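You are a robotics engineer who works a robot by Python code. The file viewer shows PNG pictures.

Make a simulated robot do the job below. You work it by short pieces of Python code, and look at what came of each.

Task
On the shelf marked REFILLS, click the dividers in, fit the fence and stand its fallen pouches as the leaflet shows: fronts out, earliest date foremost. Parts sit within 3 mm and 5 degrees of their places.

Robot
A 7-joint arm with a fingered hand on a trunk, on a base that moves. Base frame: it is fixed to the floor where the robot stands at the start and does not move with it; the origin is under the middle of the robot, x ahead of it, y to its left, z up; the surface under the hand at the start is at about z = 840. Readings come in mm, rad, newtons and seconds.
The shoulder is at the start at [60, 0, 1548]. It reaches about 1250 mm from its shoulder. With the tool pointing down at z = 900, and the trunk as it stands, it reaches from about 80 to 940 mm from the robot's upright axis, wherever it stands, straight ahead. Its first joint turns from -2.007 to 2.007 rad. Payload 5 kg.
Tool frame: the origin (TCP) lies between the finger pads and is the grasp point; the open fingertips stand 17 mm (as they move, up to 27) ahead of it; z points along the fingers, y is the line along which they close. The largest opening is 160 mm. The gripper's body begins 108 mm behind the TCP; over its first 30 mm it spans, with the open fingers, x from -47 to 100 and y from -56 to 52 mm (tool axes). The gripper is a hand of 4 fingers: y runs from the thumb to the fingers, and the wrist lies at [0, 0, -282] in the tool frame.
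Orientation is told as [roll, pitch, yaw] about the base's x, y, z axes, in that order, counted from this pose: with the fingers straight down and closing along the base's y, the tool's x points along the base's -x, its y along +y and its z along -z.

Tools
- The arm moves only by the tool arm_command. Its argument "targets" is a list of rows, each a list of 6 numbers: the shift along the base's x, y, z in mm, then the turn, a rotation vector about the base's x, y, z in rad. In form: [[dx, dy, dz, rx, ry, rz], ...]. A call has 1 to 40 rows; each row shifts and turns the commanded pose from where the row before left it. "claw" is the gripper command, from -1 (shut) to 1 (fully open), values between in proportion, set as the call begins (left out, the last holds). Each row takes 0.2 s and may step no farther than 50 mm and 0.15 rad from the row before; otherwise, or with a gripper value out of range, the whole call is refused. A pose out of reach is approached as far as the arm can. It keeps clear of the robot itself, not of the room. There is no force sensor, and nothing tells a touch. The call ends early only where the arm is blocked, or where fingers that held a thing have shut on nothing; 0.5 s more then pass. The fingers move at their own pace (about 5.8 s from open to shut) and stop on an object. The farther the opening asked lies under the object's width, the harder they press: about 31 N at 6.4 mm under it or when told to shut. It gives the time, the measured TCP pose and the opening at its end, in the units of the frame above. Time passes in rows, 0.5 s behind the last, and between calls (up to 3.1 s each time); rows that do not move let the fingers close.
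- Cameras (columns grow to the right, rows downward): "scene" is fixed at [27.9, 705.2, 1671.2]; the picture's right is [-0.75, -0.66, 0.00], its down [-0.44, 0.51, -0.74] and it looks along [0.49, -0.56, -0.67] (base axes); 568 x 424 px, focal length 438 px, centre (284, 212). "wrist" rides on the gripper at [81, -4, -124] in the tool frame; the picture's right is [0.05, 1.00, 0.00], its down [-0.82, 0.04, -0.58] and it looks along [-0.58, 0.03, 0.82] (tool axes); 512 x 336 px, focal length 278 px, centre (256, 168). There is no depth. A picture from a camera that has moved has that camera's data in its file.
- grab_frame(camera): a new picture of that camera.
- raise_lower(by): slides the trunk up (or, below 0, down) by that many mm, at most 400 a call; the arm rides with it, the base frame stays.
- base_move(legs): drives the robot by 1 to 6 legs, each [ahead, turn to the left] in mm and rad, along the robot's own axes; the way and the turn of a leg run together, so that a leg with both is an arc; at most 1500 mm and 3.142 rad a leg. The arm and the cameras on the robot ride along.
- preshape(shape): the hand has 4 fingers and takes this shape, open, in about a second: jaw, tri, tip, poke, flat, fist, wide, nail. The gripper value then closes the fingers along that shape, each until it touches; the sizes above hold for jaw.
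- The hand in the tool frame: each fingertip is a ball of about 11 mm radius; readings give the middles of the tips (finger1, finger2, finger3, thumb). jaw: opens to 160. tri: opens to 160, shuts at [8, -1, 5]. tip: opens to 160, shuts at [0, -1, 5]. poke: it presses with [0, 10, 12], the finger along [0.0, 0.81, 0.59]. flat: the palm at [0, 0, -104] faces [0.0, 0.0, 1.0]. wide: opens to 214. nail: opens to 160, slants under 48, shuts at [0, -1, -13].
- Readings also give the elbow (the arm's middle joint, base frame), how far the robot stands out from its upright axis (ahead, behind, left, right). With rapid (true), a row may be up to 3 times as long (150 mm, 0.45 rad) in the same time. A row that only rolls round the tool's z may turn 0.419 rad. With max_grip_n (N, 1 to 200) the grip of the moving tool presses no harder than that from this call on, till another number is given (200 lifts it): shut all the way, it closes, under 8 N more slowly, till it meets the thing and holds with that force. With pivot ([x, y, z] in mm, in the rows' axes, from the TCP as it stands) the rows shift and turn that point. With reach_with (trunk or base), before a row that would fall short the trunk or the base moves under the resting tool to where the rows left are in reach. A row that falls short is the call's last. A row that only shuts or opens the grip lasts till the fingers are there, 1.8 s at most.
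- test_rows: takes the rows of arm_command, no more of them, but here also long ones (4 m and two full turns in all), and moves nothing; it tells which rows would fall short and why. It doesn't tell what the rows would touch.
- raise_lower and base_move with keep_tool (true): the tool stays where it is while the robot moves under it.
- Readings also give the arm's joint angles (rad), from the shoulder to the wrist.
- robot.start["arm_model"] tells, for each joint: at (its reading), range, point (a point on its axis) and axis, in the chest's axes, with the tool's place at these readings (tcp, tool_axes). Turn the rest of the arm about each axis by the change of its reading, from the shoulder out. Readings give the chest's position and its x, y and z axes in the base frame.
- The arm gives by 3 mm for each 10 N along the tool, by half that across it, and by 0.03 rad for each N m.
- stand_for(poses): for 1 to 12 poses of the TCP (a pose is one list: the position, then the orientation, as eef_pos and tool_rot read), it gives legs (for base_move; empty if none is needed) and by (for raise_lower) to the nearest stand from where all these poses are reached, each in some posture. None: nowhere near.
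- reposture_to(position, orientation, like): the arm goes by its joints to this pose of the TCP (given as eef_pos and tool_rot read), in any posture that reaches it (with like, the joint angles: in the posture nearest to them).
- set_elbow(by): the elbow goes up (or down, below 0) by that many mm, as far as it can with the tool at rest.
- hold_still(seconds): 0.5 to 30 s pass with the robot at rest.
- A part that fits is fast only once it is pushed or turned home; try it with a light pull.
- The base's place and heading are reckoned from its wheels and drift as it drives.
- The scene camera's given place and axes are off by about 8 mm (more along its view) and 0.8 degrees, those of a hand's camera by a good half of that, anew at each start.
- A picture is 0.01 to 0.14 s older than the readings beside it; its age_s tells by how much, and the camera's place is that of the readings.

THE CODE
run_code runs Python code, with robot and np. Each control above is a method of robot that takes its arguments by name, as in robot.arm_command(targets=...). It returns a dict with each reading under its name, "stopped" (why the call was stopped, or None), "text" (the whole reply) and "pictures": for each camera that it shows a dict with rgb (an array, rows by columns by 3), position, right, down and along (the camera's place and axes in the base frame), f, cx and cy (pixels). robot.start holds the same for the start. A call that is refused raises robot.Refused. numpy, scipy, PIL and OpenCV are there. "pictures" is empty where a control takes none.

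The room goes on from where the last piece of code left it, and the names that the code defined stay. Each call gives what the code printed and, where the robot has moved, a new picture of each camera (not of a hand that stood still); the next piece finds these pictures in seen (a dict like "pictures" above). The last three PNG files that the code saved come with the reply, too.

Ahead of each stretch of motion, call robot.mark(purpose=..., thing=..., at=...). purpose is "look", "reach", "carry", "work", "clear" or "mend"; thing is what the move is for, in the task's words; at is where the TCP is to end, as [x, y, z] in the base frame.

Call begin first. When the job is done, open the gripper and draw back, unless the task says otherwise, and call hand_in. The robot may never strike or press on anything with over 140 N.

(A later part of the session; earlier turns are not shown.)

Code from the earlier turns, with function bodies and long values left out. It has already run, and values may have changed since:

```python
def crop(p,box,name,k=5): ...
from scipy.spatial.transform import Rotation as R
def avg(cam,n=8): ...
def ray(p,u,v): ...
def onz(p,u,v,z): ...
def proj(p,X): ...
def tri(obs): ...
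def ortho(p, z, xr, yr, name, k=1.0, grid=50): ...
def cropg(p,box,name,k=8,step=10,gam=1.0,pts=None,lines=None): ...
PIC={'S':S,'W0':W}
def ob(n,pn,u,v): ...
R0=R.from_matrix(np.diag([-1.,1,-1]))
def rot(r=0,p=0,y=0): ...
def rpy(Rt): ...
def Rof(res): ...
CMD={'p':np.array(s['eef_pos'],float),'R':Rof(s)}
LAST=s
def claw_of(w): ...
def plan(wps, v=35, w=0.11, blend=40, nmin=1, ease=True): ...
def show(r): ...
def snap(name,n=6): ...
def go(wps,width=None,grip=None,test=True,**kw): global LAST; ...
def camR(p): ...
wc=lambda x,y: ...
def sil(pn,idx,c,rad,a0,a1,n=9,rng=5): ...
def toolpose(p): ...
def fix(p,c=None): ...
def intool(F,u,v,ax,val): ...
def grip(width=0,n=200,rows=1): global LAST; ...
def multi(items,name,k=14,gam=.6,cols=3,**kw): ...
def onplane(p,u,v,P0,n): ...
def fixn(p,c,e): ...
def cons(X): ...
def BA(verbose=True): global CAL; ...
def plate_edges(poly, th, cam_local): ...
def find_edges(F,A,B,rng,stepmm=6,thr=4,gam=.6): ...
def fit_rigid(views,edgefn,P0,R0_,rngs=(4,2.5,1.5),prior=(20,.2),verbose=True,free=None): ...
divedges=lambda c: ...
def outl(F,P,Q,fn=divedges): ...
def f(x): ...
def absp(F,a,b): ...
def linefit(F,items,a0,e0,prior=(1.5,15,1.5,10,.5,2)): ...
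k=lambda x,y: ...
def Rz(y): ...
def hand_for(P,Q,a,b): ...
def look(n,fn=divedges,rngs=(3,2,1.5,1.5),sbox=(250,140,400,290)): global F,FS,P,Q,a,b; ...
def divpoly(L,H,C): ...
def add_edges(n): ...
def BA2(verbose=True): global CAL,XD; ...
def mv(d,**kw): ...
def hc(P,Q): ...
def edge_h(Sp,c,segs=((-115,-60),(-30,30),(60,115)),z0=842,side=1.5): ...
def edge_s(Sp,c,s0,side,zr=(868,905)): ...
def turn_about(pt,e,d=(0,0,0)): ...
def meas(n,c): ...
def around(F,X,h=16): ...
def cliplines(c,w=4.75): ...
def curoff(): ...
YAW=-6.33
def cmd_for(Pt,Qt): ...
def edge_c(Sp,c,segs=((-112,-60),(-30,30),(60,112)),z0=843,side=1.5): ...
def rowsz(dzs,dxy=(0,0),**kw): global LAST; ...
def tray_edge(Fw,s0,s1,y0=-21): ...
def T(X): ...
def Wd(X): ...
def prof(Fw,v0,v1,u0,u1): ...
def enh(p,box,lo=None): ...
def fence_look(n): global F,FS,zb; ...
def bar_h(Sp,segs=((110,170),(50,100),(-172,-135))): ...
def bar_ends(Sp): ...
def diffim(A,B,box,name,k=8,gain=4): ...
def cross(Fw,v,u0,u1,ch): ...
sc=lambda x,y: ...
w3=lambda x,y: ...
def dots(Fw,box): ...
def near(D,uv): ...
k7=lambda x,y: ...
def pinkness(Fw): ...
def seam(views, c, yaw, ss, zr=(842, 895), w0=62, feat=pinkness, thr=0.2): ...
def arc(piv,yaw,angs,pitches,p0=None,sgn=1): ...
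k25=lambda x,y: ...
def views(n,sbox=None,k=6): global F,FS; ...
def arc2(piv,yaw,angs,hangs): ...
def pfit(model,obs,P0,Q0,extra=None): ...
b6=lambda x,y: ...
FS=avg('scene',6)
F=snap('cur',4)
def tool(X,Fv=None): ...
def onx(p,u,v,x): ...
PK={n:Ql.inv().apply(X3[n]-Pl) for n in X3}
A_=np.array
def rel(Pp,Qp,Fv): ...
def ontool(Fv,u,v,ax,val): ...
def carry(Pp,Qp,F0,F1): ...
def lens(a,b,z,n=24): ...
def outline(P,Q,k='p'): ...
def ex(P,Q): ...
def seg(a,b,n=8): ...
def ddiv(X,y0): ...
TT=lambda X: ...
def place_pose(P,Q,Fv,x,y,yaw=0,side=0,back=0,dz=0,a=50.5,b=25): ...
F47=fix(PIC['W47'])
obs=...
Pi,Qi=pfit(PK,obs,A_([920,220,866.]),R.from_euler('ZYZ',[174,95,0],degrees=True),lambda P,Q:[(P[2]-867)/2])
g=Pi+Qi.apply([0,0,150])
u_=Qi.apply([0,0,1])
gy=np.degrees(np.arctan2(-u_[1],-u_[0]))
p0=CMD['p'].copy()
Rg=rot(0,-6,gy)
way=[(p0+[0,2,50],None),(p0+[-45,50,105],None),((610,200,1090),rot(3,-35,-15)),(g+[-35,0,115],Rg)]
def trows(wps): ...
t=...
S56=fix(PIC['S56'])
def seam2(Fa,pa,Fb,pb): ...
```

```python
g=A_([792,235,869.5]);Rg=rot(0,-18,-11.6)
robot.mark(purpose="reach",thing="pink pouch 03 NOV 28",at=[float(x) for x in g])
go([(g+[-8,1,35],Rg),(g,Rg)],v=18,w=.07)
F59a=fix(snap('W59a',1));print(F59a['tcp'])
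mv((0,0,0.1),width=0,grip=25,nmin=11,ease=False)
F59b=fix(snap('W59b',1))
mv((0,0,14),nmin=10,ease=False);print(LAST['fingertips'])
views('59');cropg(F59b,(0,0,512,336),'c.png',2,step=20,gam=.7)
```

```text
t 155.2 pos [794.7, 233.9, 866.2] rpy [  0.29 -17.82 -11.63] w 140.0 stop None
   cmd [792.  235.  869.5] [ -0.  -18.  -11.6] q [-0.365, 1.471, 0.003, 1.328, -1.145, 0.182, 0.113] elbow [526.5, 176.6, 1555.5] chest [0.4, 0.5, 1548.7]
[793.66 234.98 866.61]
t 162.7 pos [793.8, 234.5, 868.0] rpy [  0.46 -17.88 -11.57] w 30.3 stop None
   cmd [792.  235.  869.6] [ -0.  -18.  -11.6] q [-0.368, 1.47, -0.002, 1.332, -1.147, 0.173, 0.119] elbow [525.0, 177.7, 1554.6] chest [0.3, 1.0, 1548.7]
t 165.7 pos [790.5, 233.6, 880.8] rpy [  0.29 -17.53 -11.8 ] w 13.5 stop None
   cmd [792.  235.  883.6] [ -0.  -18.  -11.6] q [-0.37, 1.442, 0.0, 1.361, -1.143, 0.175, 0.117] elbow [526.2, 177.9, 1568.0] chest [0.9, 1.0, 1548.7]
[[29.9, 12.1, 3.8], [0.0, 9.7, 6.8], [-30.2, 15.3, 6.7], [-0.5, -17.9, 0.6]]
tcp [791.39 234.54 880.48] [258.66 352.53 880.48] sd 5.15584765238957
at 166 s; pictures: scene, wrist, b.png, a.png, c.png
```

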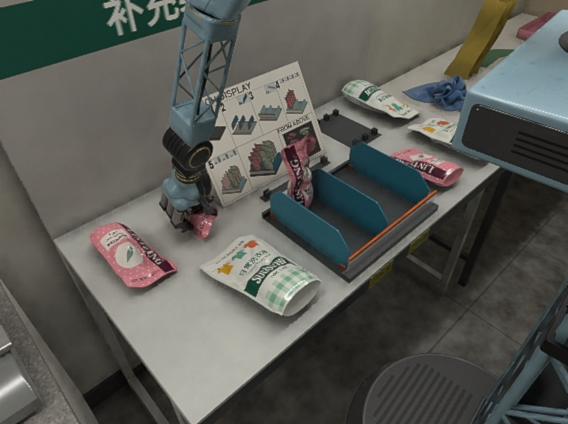

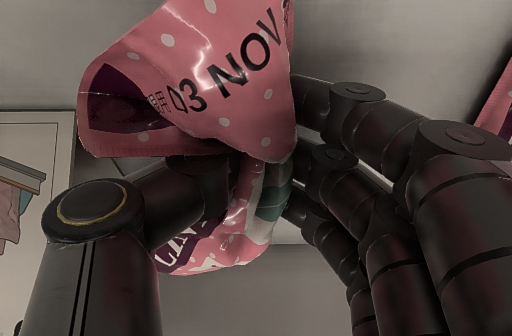

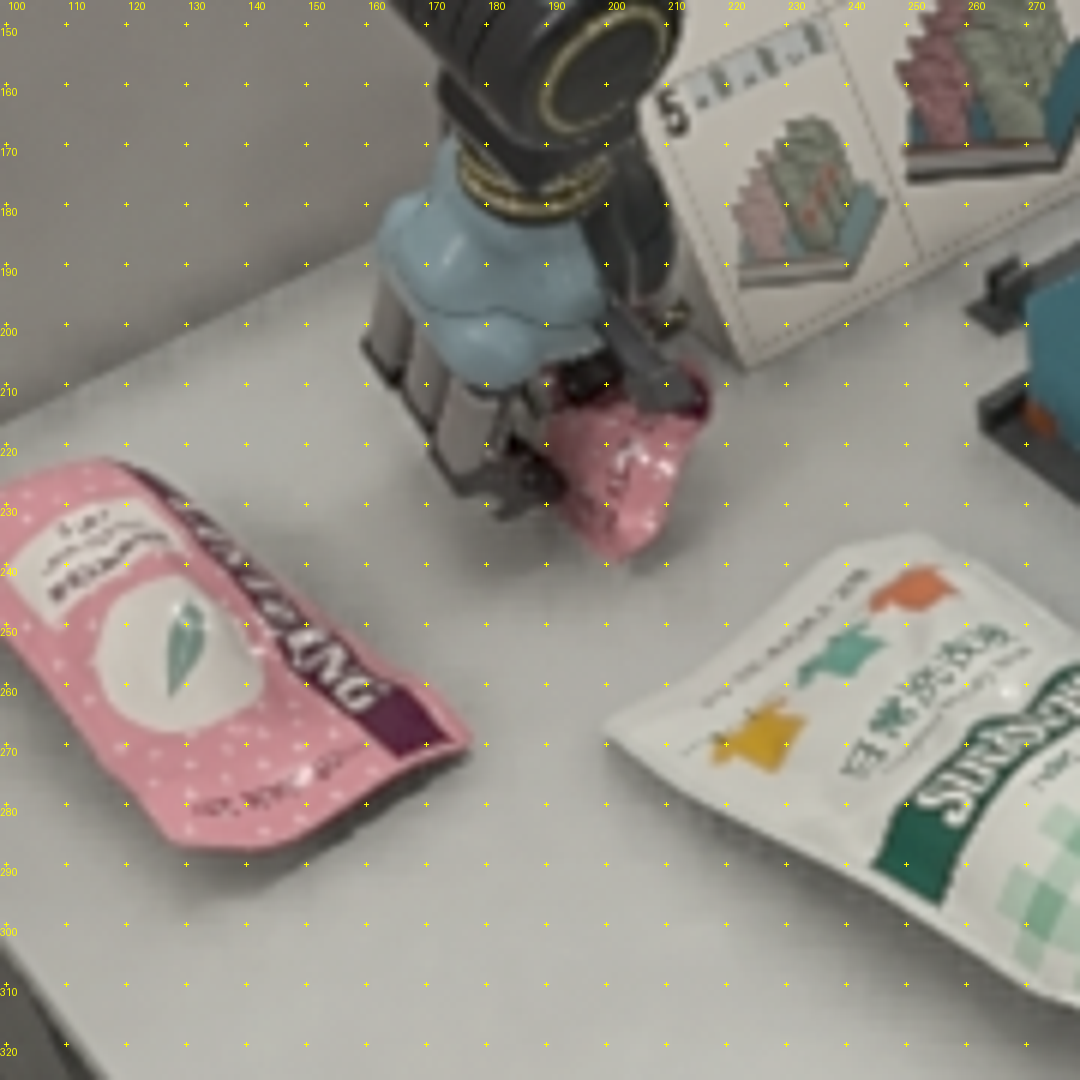

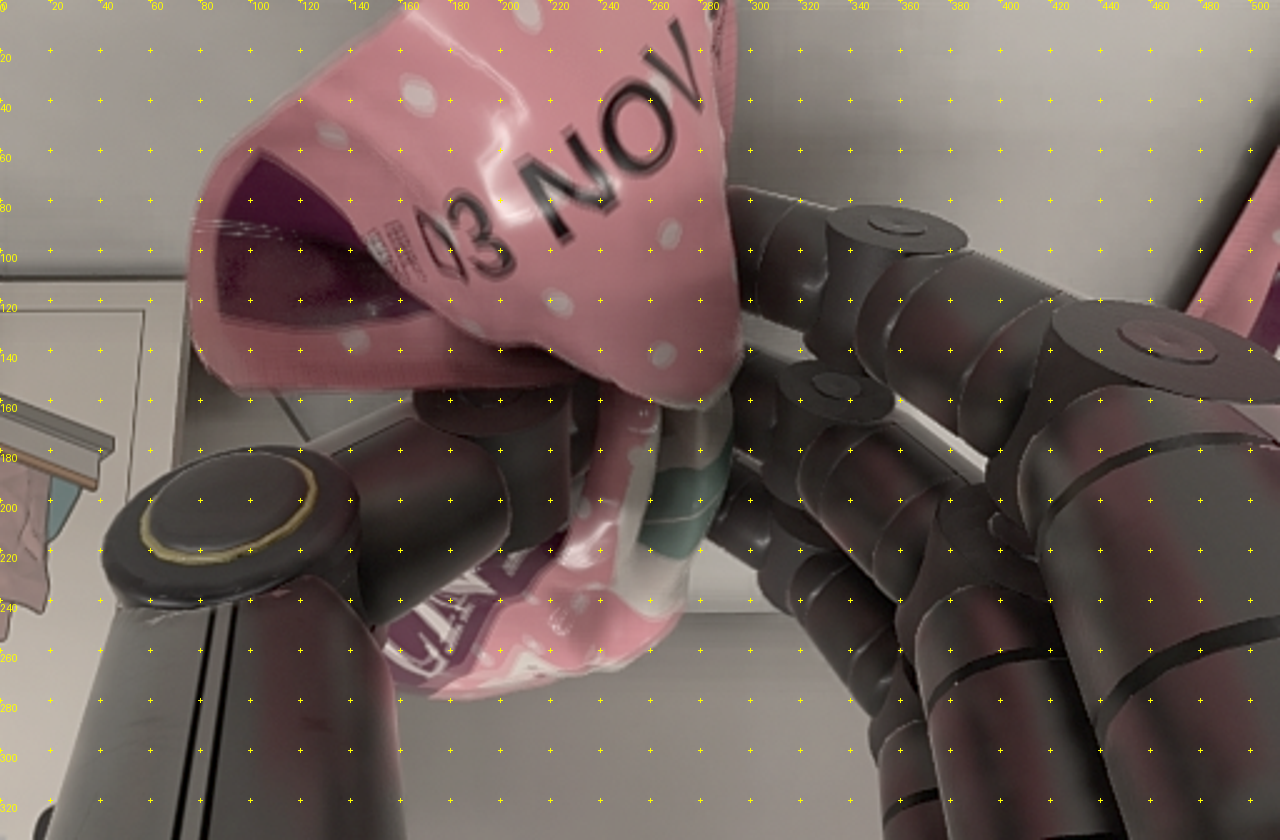

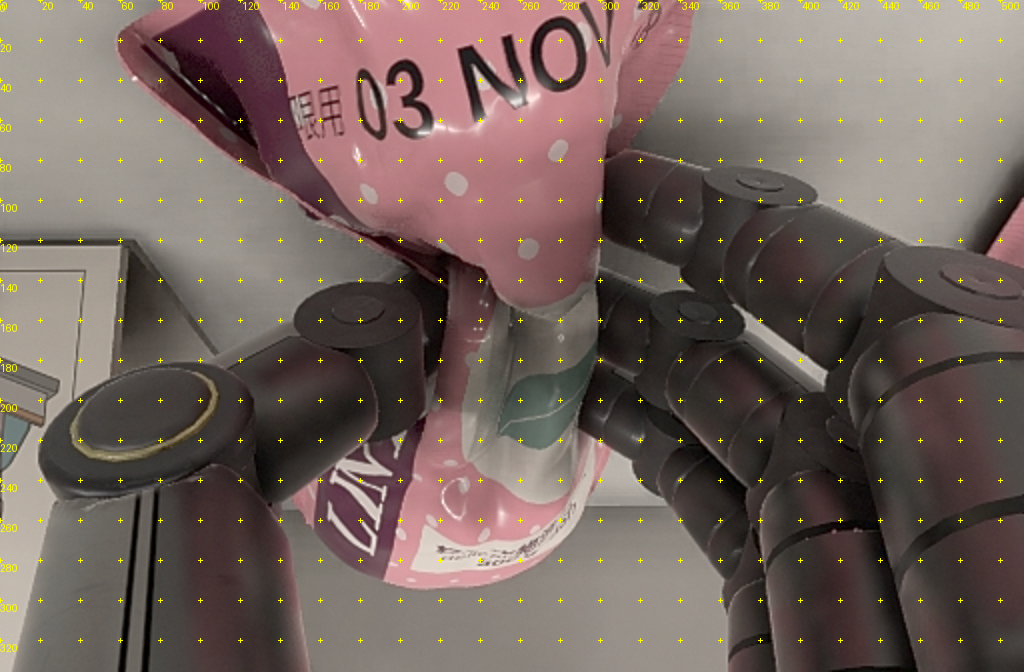

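```python
robot.mark(purpose="carry",thing="pink pouch 03 NOV 28",at=[float(x) for x in Wd([35,91.7,992])])
go([((788,258,935),rot(0,-8,-10)),((760,300,1040),rot(0,18,5))],v=18,w=.08)
print(LAST['fingertips'])
views('60')
```

```text
t 169.4 pos [759.8, 298.3, 1036.5] rpy [ 0.29 18.56  4.98] w 6.8 stop None
   cmd [ 760.  300. 1040.] [ 0. 18.  5.] q [-0.044, 1.485, 0.719, 1.018, -0.719, 1.189, -0.958] elbow [556.3, 51.3, 1557.0] chest [-0.5, -0.1, 1546.8]
[[30.6, 8.1, 4.7], [0.0, 10.7, 9.3], [-29.7, 10.0, 7.4], [0.0, -16.4, 2.2]]
tcp [ 759.57  298.86 1037.17] [ 219.95  412.95 1037.17] sd 4.392325790215453
at 170 s; pictures: scene, wrist, b.png, a.png
```

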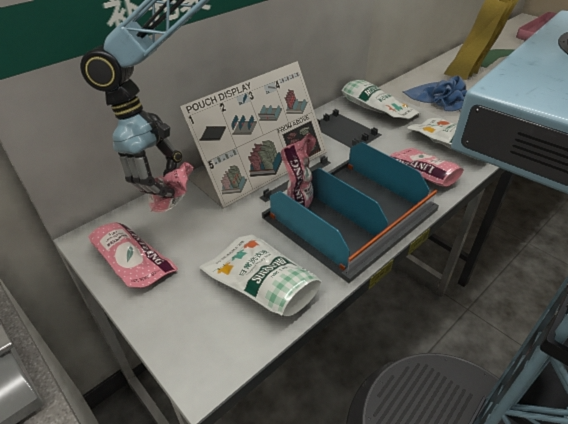

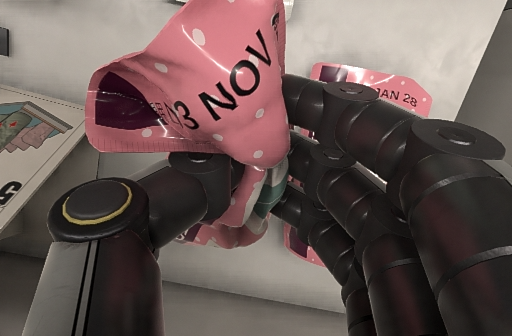

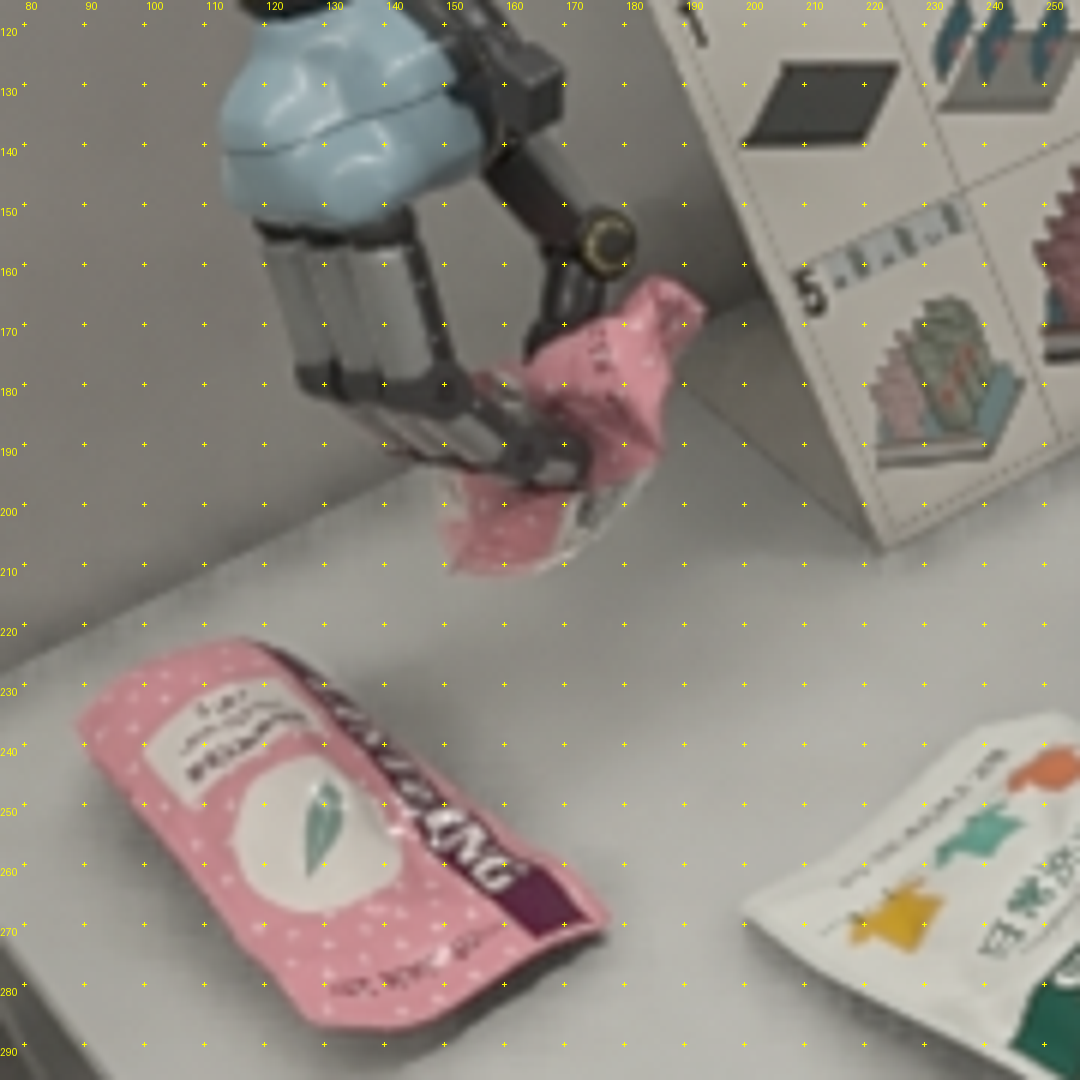

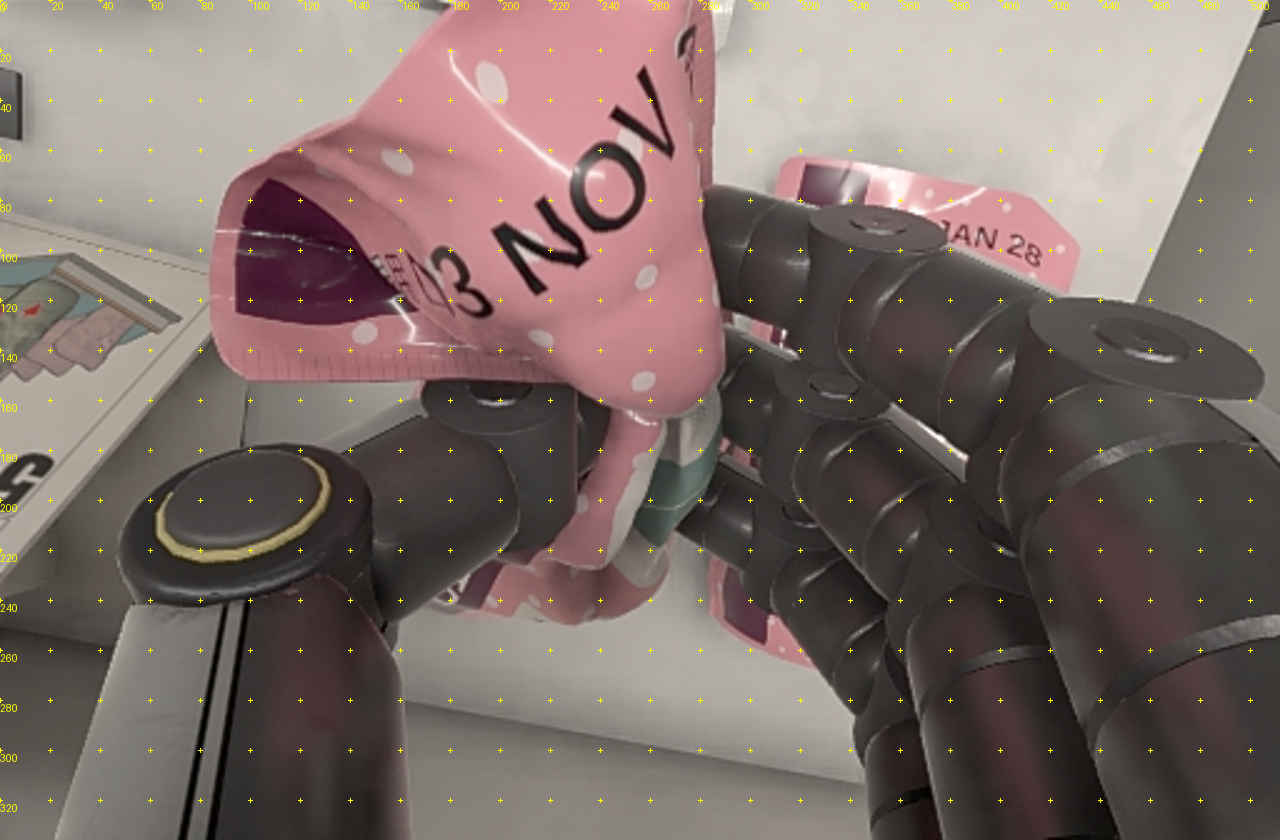

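```python
go([((690,310,1075),rot(0,36,50)),((620,285,1105),rot(0,48,95))],v=30,w=.13)
views('61');cropg(FS,tuple(proj(FS,F['tcp']).round().astype(int)[[0,1,0,1]]+[-50,-40,60,80]),'c.png',9,gam=.75,step=5)
go([((570,210,1125),rot(0,52,135)),(Wd([35,130,1130]),rot(0,55,174))],v=30,w=.13)
views('62');cropg(FS,tuple(proj(FS,F['tcp']).round().astype(int)[[0,1,0,1]]+[-50,-40,60,80]),'b.png',9,gam=.75,step=5)
```

```text
t 173.5 pos [620.0, 284.9, 1102.4] rpy [-0.06 48.19 95.  ] w 5.0 stop None
   cmd [ 620.  285. 1105.] [ 0. 48. 95.] q [-0.34, 1.34, 0.613, 1.447, -1.223, 1.531, -1.724] elbow [520.1, 188.7, 1625.7] chest [1.2, 1.1, 1548.7]
tcp [ 620.95  286.91 1102.06] [  83.49  385.78 1102.06] sd 3.573367912345284
t 177.1 pos [544.7, 36.6, 1126.9] rpy [ -0.23  55.18 173.72] w 4.1 stop None
   cmd [ 544.56   38.03 1130.  ] [  0.  55. 174.] q [-0.281, 1.187, -0.035, 2.539, -2.857, 1.511, -1.34] elbow [520.3, 131.9, 1694.9] chest [0.7, -0.9, 1548.3]
tcp [ 544.45   37.67 1126.45] [  34.94  129.63 1126.45] sd 6.337425528799828
at 178 s; pictures: scene, wrist, c.png, a.png, b.png
```

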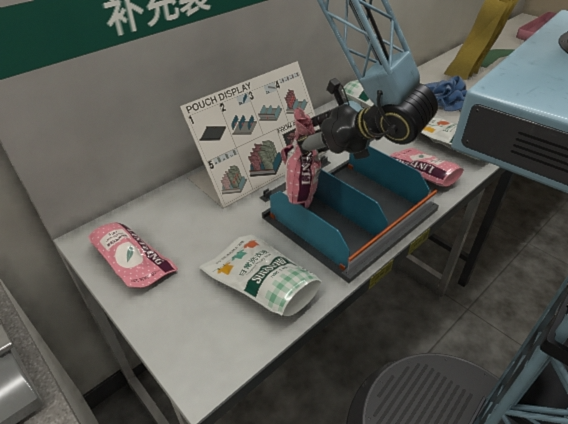

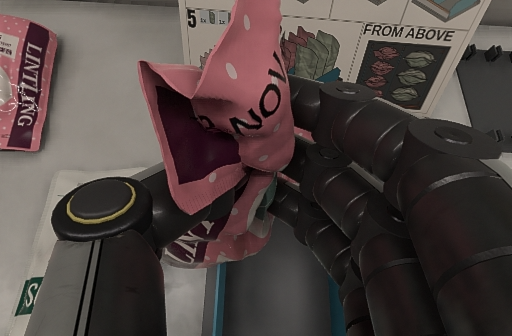

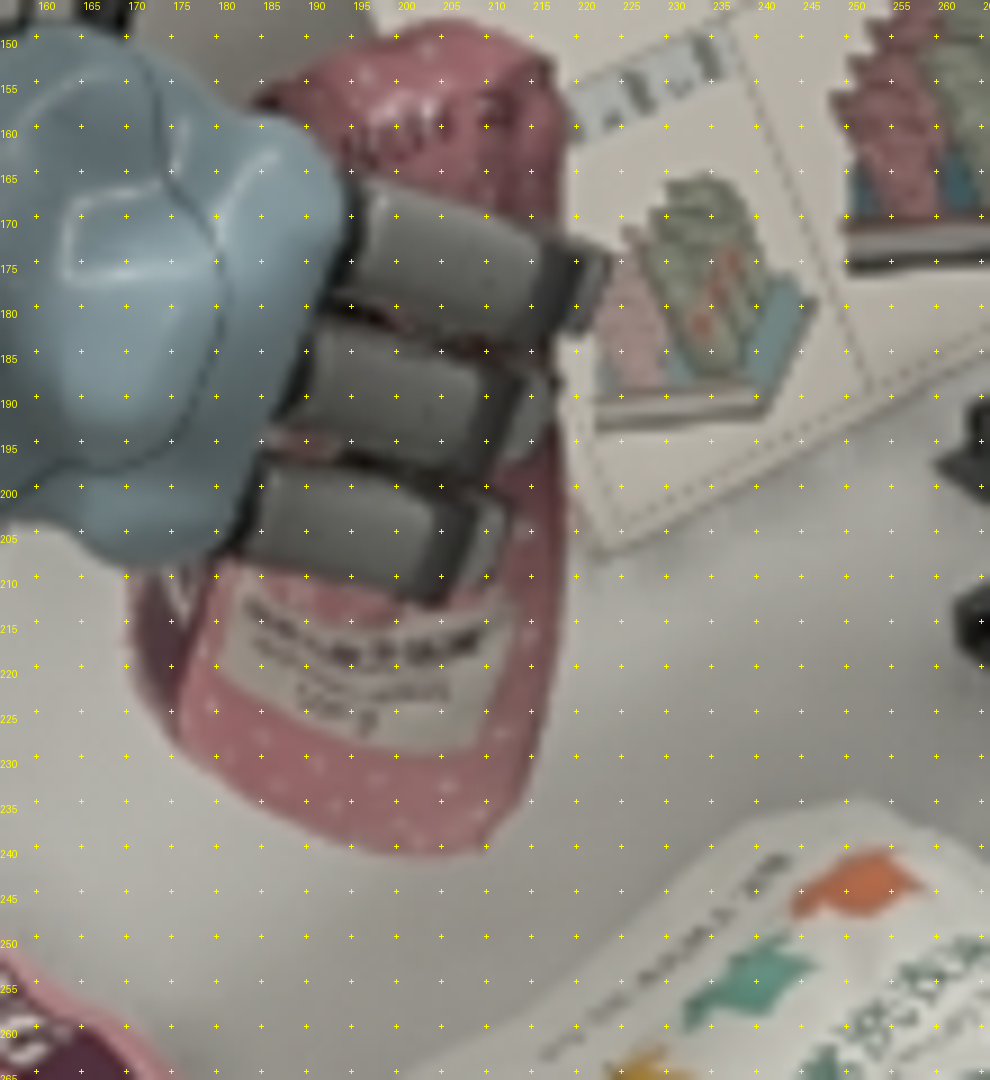

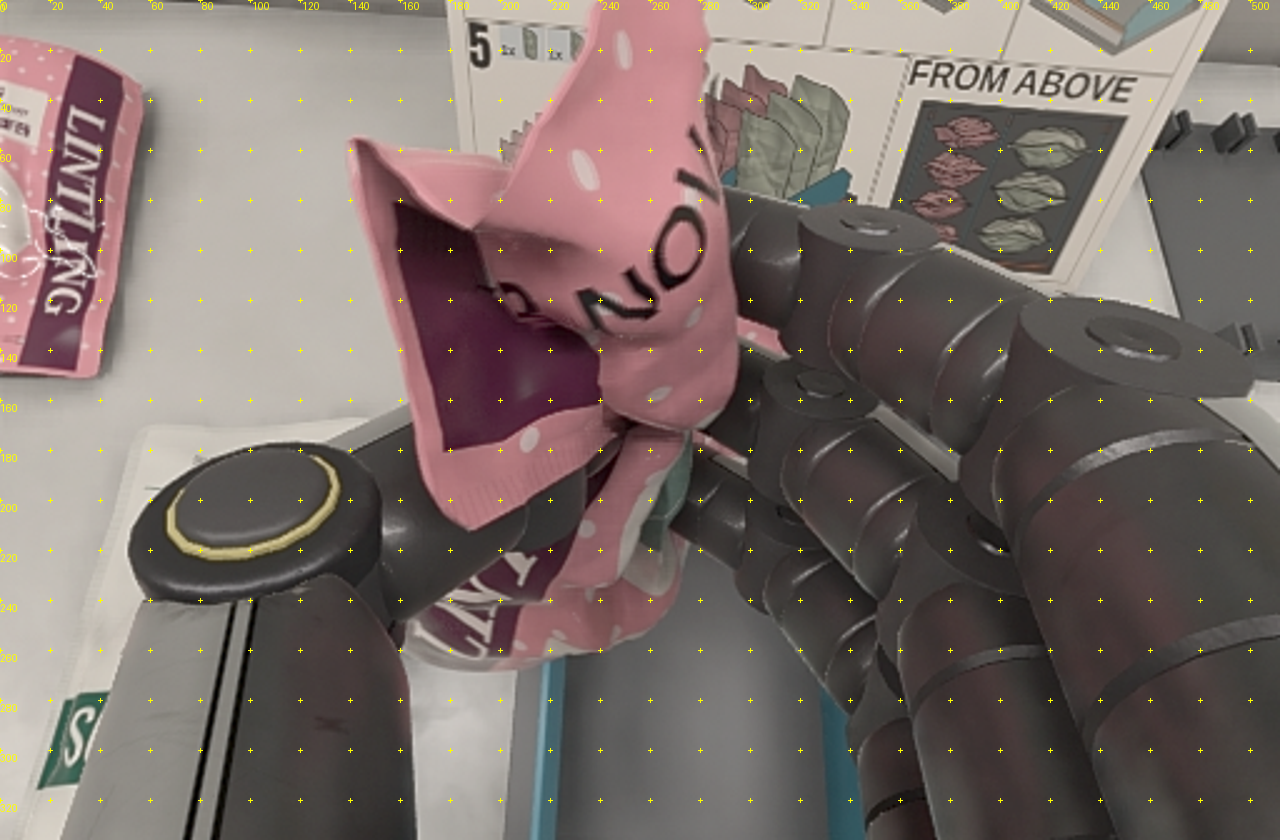

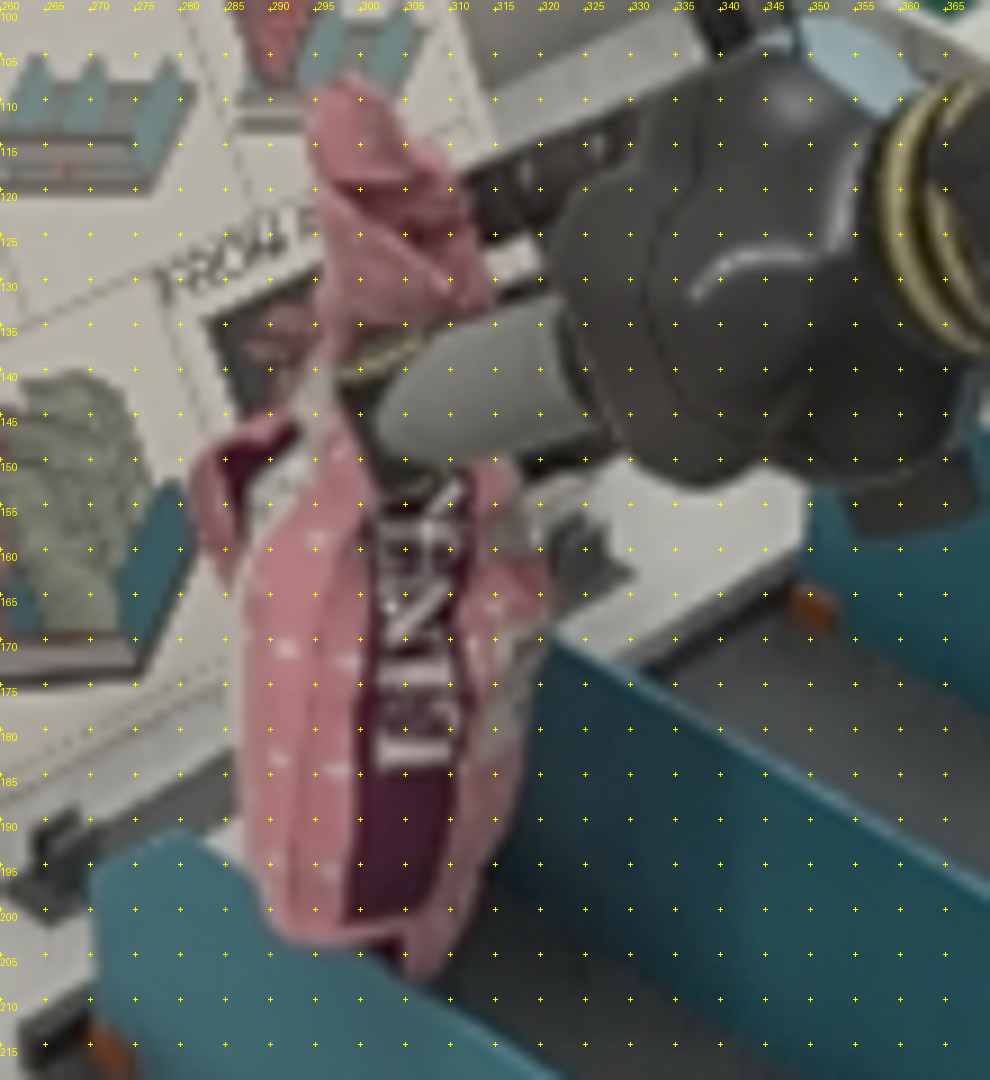

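```python
PK['LabBR']=A_([-19,-42,43.])
F61=fix(PIC['W61']);S61=fix(PIC['S61'])
def exv(lst,Fnow,sd=2.):
    def ex(P,Q):
        out=[]
        for Fw,Sv,fe in lst:
            P0_,Q0_=carry(P,Q,Fnow,Fw);k=np.linalg.norm(P0_-Sv['position'])/Sv['f']
            out+=[(proj(Sv,P0_+Q0_.apply(MODEL[n]))-uv)*k/sd for n,uv in fe]
        return np.concatenate(out)
    return ex
MODEL=PK
obs=[(FS,n,A_(uv),s) for n,uv,s in [('BL',(292.7,203.3),1),('PBL',(298,202),1),('PBR',(308.5,200.5),1.5),('LabBL',(313,185),2.5),('L1c',(310,184.5),1.5),('L1t',(302,184.7),1.5),('Nc',(311.5,163.5),3)]]+[(F,'Nc',A_((206,243)),3)]
P2,Q2=pfit(PK,obs,Wd([35,150,990]),Rz(10),exv([(F61,S61,[('BR',(210,239.5)),('PBR',(175.5,226.5)),('LabBL',(180,221)),('LabTL',(182,209.5)),('LabTR',(213.5,212)),('LabBR',(209,228.5))])],F))
off2,Rf2=rel(P2,Q2,F)
cropg(FS,(270,100,345,220),'b.png',9,gam=.75,step=5,lines=outline(P2,Q2),pts=[P2+Q2.apply(PK[n]) for n in ['PBL','PBR','L1c','L1t','LabBL','Nc']])
Pq,Qq=carry(P2,Q2,F,F61)
cropg(S61,(155,140,235,250),'a.png',9,gam=.75,step=5,lines=outline(Pq,Qq),pts=[Pq+Qq.apply(PK[n]) for n in ['PBR','LabBL','LabTL','LabTR','LabBR']])
cropg(F61,(0,0,512,336),'c.png',2.5,step=20,gam=.7)
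```

```text
pouch [530.95  86.38 997.04] T [ 16.15 176.55 997.04] up [ 0.1  -0.25  0.96] left [-0.33  0.9   0.27] ZYZ [-67.88  15.38  88.15] res [ 0.9  0.7  1.1 -1.7 -3.9 -5.3 -1.7 -2.6  0.2  1.4  3.1  3.2 -2.5  1.8 -2.9 -0.8 -1.3 -2.   1.   3.7  1.  -0.9  3.  -2.6 -2.7  5.7 -2.4 -0.7]
foot in tool [-117.08  -46.89   58.27] up in tool [ 0.86  0.23 -0.45] tcp in pouch [ -5.37 -14.28 138.09]
final rpy [ 27.62  59.84 170.68]
at 178 s; pictures: b.png, a.png, c.png
```

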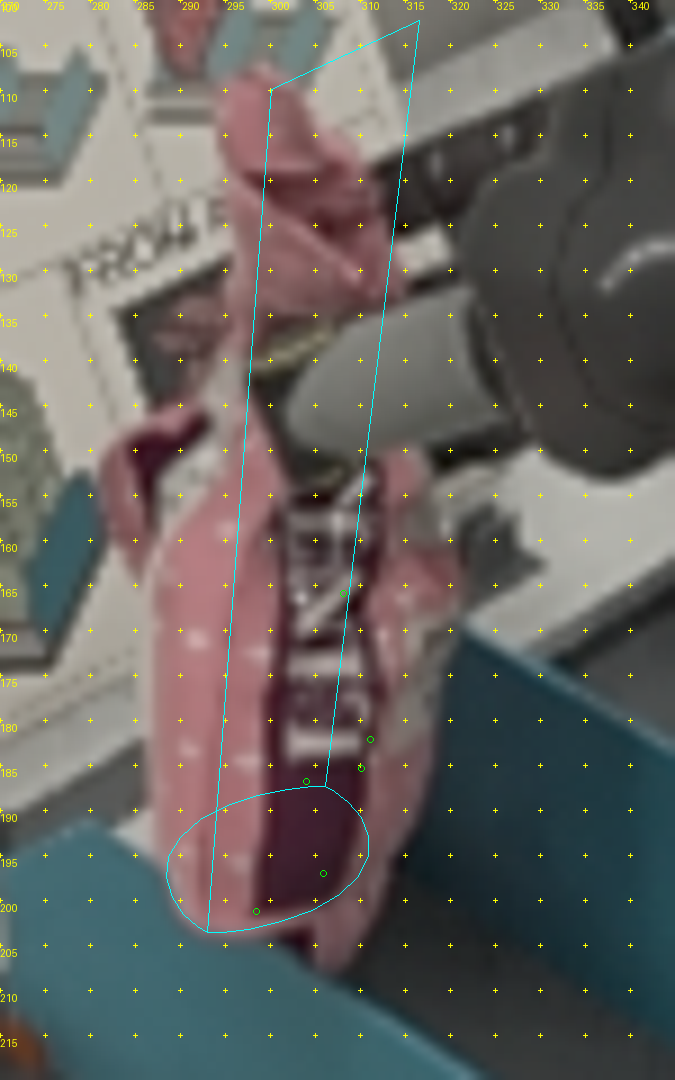

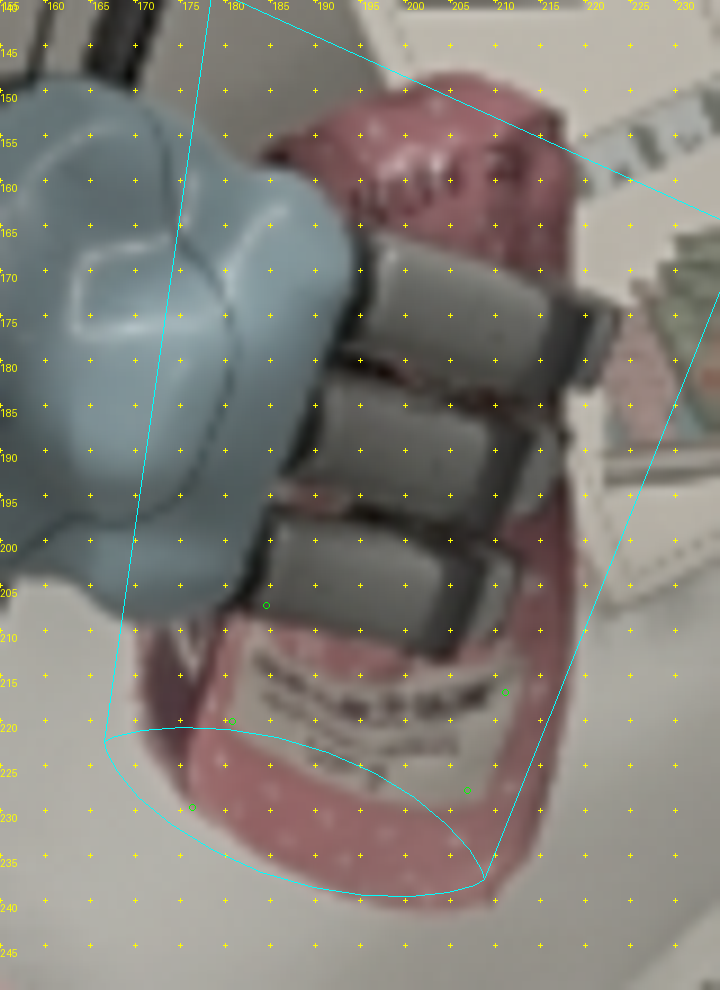

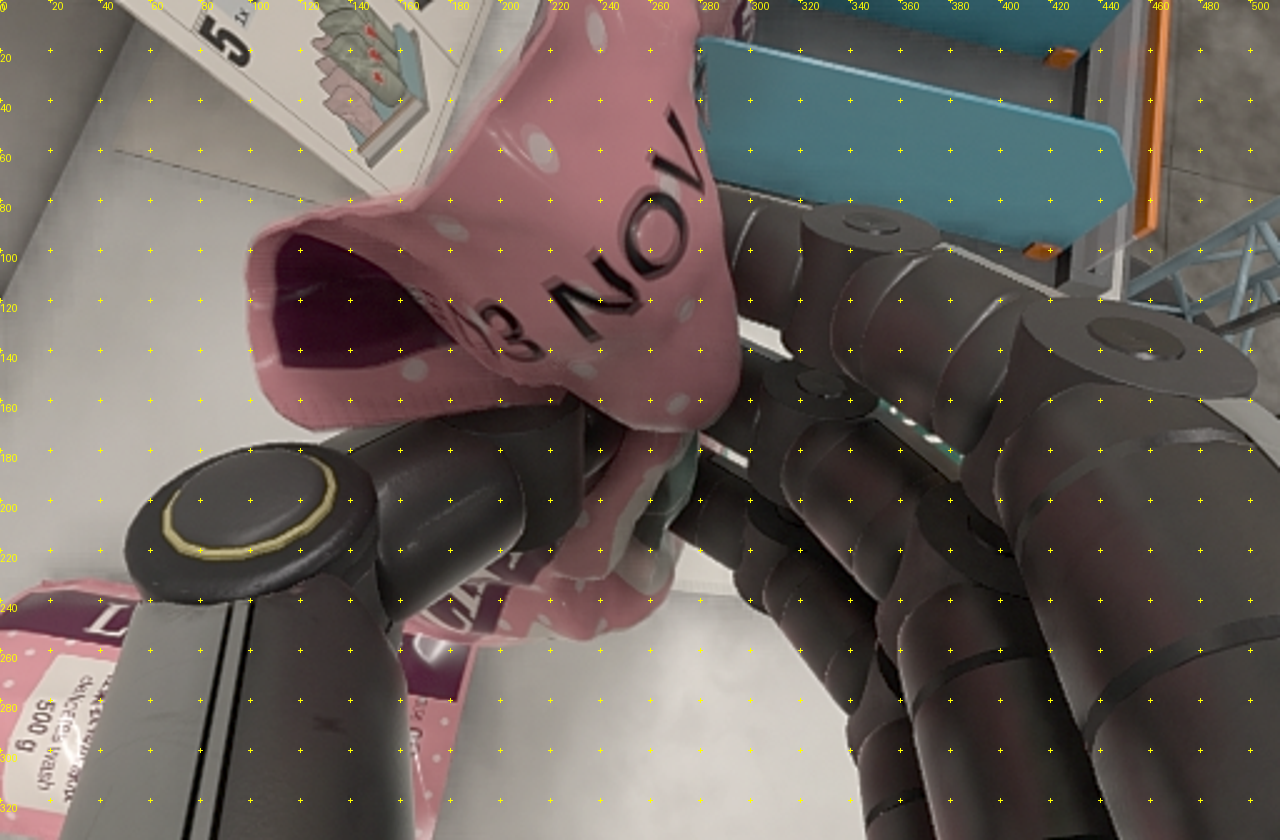

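```python
p,Rr,Pf,Qf=place_pose(P2,Q2,F,30,88,0,-5,1,dz=122)
print(T(p),(Rr*R0.inv()).as_euler('xyz',degrees=True))
trows([(p,Rr),(p-[0,0,125],None)])
F62=F;S62=FS
go([(p+[0,0,3],Rr)],v=15,w=.08)
robot.hold_still(seconds=0.5)
views('63');P3,Q3=carry(P2,Q2,F62,F)
cropg(FS,tuple(proj(FS,F['tcp']).round().astype(int)[[0,1,0,1]]+[-40,-30,50,80]),'b.png',10,gam=.75,step=5,lines=outline(P3,Q3))
cropg(fix(PIC['S58']),(270,125,335,220),'c.png',11,gam=.75,step=5,lines=outline(Wd([102,88,843.5]),Rz(YAW)))
```

```text
[  27.05   85.81 1108.79] [ 37.37  58.73 179.12]
every row is in reach
fingertips at the last pose, as now bent (base frame): [[546.0, -15.0, 1007.0], [532.0, -19.0, 981.0], [516.0, -17.0, 955.0], [540.0, 5.0, 976.0]]
t 183.9 pos [532.3, -6.5, 1108.5] rpy [ 37.07  58.79 178.99] w 2.0 stop None
   cmd [ 531.79   -5.01 1111.79] [ 37.37  58.73 179.12] q [-0.391, 1.269, 0.119, 2.327, -2.053, 1.442, -1.546] elbow [512.4, 189.0, 1656.4] chest [0.1, 0.2, 1547.4]
tcp [ 531.93   -3.9  1109.16] [  27.08   86.93 1109.16] sd 4.012086066295846
at 186 s; pictures: scene, wrist, a.png, b.png, c.png
```

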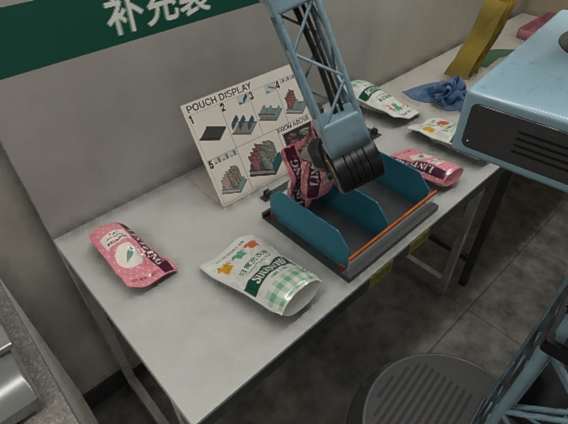

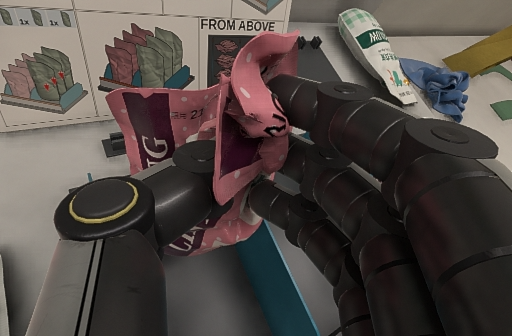

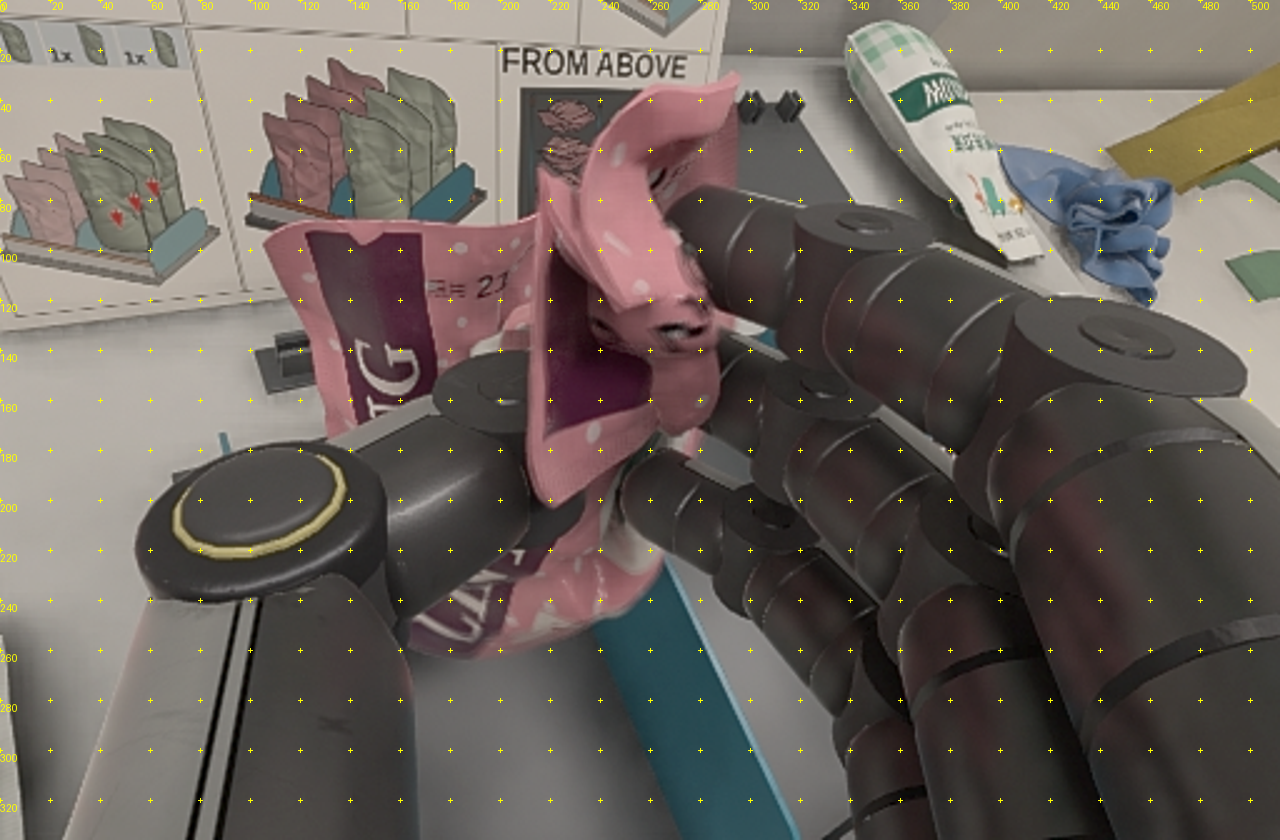

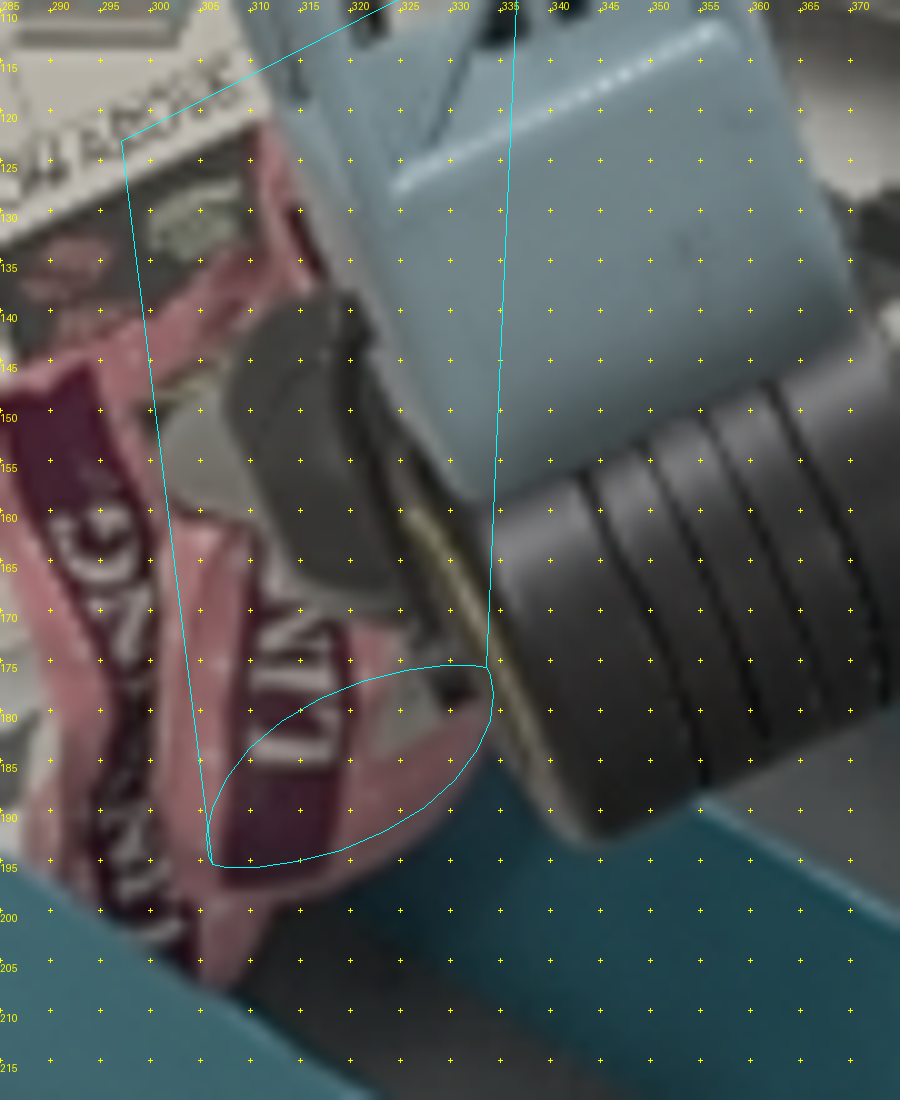

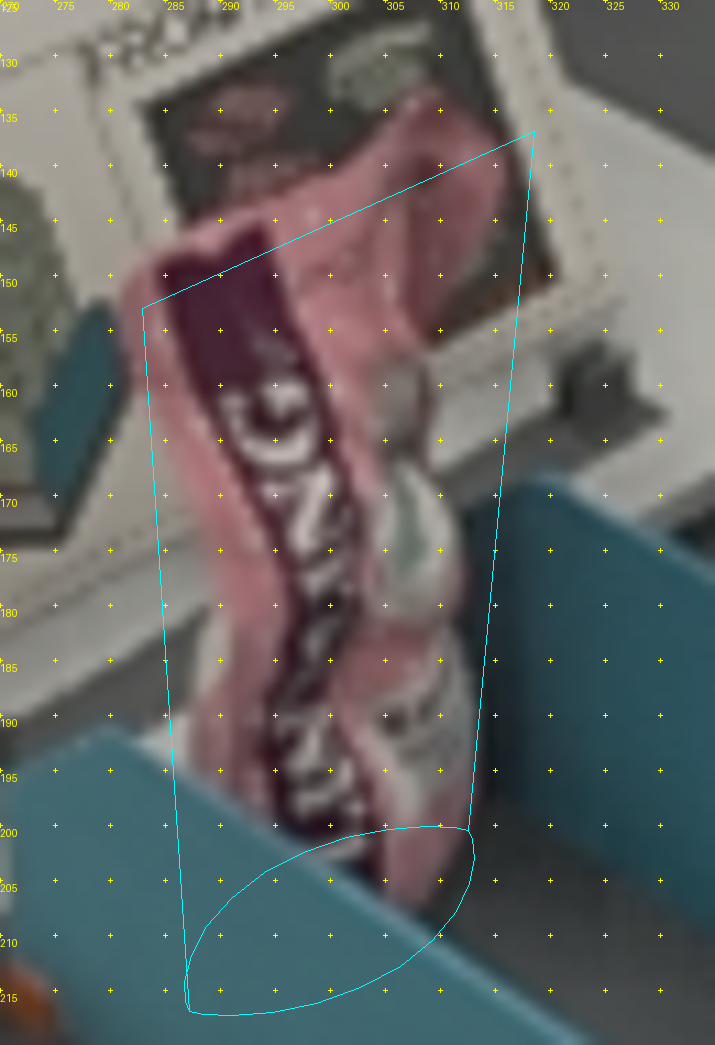

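```python
obs=[(FS,n,A_(uv),s) for n,uv,s in [('BL',(302,198.5),1),('PBL',(307,197.5),1),('PBR',(318.3,195),2),('LabBL',(322,184.3),2.5),('L1c',(318,185),2),('L1t',(309.5,185.5),2),('BR',(333,179),4)]]+[(F,'Nc',A_((209,232)),3),(F,'L1c',A_((190,254)),3)]
P4,Q4=pfit(PK,obs,P3,Q3,lambda P,Q:(P+Q.apply([-5,-14,140])-F['tcp'])/5)
off4,_=rel(P4,Q4,F);e=(Rz(-YAW)*Q4).as_euler('xyz',degrees=True);print('tilt',e)
F63=F
if abs(e[0])<12 and abs(e[1])<12 and abs(e[2])<20:
    p,Rr,Pf,Qf=place_pose(P4,Q4,F,33,91,e[2]*.5,e[0]*.4,e[1]*.4)
    pc=p+[0,0,1];print(T(pc))
    robot.mark(purpose="carry",thing="pink pouch 03 NOV 28",at=[float(x) for x in p])
    go([(A_([pc[0]-2,pc[1],CMD['p'][2]-12]),Rr),(pc+[-2,0,20],Rr),(pc,Rr)],v=20,w=.07,blend=10)
    views('64')
```

```text
pouch [543.27   1.83 954.01] T [ 37.72  93.87 954.01] up [-0.   -0.02  1.  ] left [0.14 0.99 0.02] ZYZ [-101.      1.38   93.15] res [ 0.9 -1.4  1.3 -1.2 -2.  -0.8 -0.7 -1.3  0.3  1.4  1.9  1.4 -1.8  2.  -3.9 -0.1 -2.2  2.   0.8 -2.2 -3.1]
foot in tool [-126.92  -59.03   68.11] up in tool [ 0.85  0.33 -0.4 ] tcp in pouch [-10.25  -3.5  155.29]
final rpy [  39.73   58.55 -177.46]
tilt [ 1.37 -0.08 -1.51]
[  22.61   86.15 1000.23]
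t 187.9 pos [525.9, -4.6, 998.7] rpy [  39.36   58.96 -178.59] w 2.1 stop None
   cmd [ 527.4    -4.18 1000.23] [  38.69   58.67 -179.1 ] q [-0.415, 1.513, 0.094, 2.122, -2.068, 1.464, -1.52] elbow [514.3, 206.2, 1534.4] chest [0.0, -0.5, 1550.0]
tcp [527.86  -3.69 999.44] [ 23.01  86.69 999.44] sd 4.024641935465433
at 189 s; pictures: scene, wrist, b.png, a.png
```

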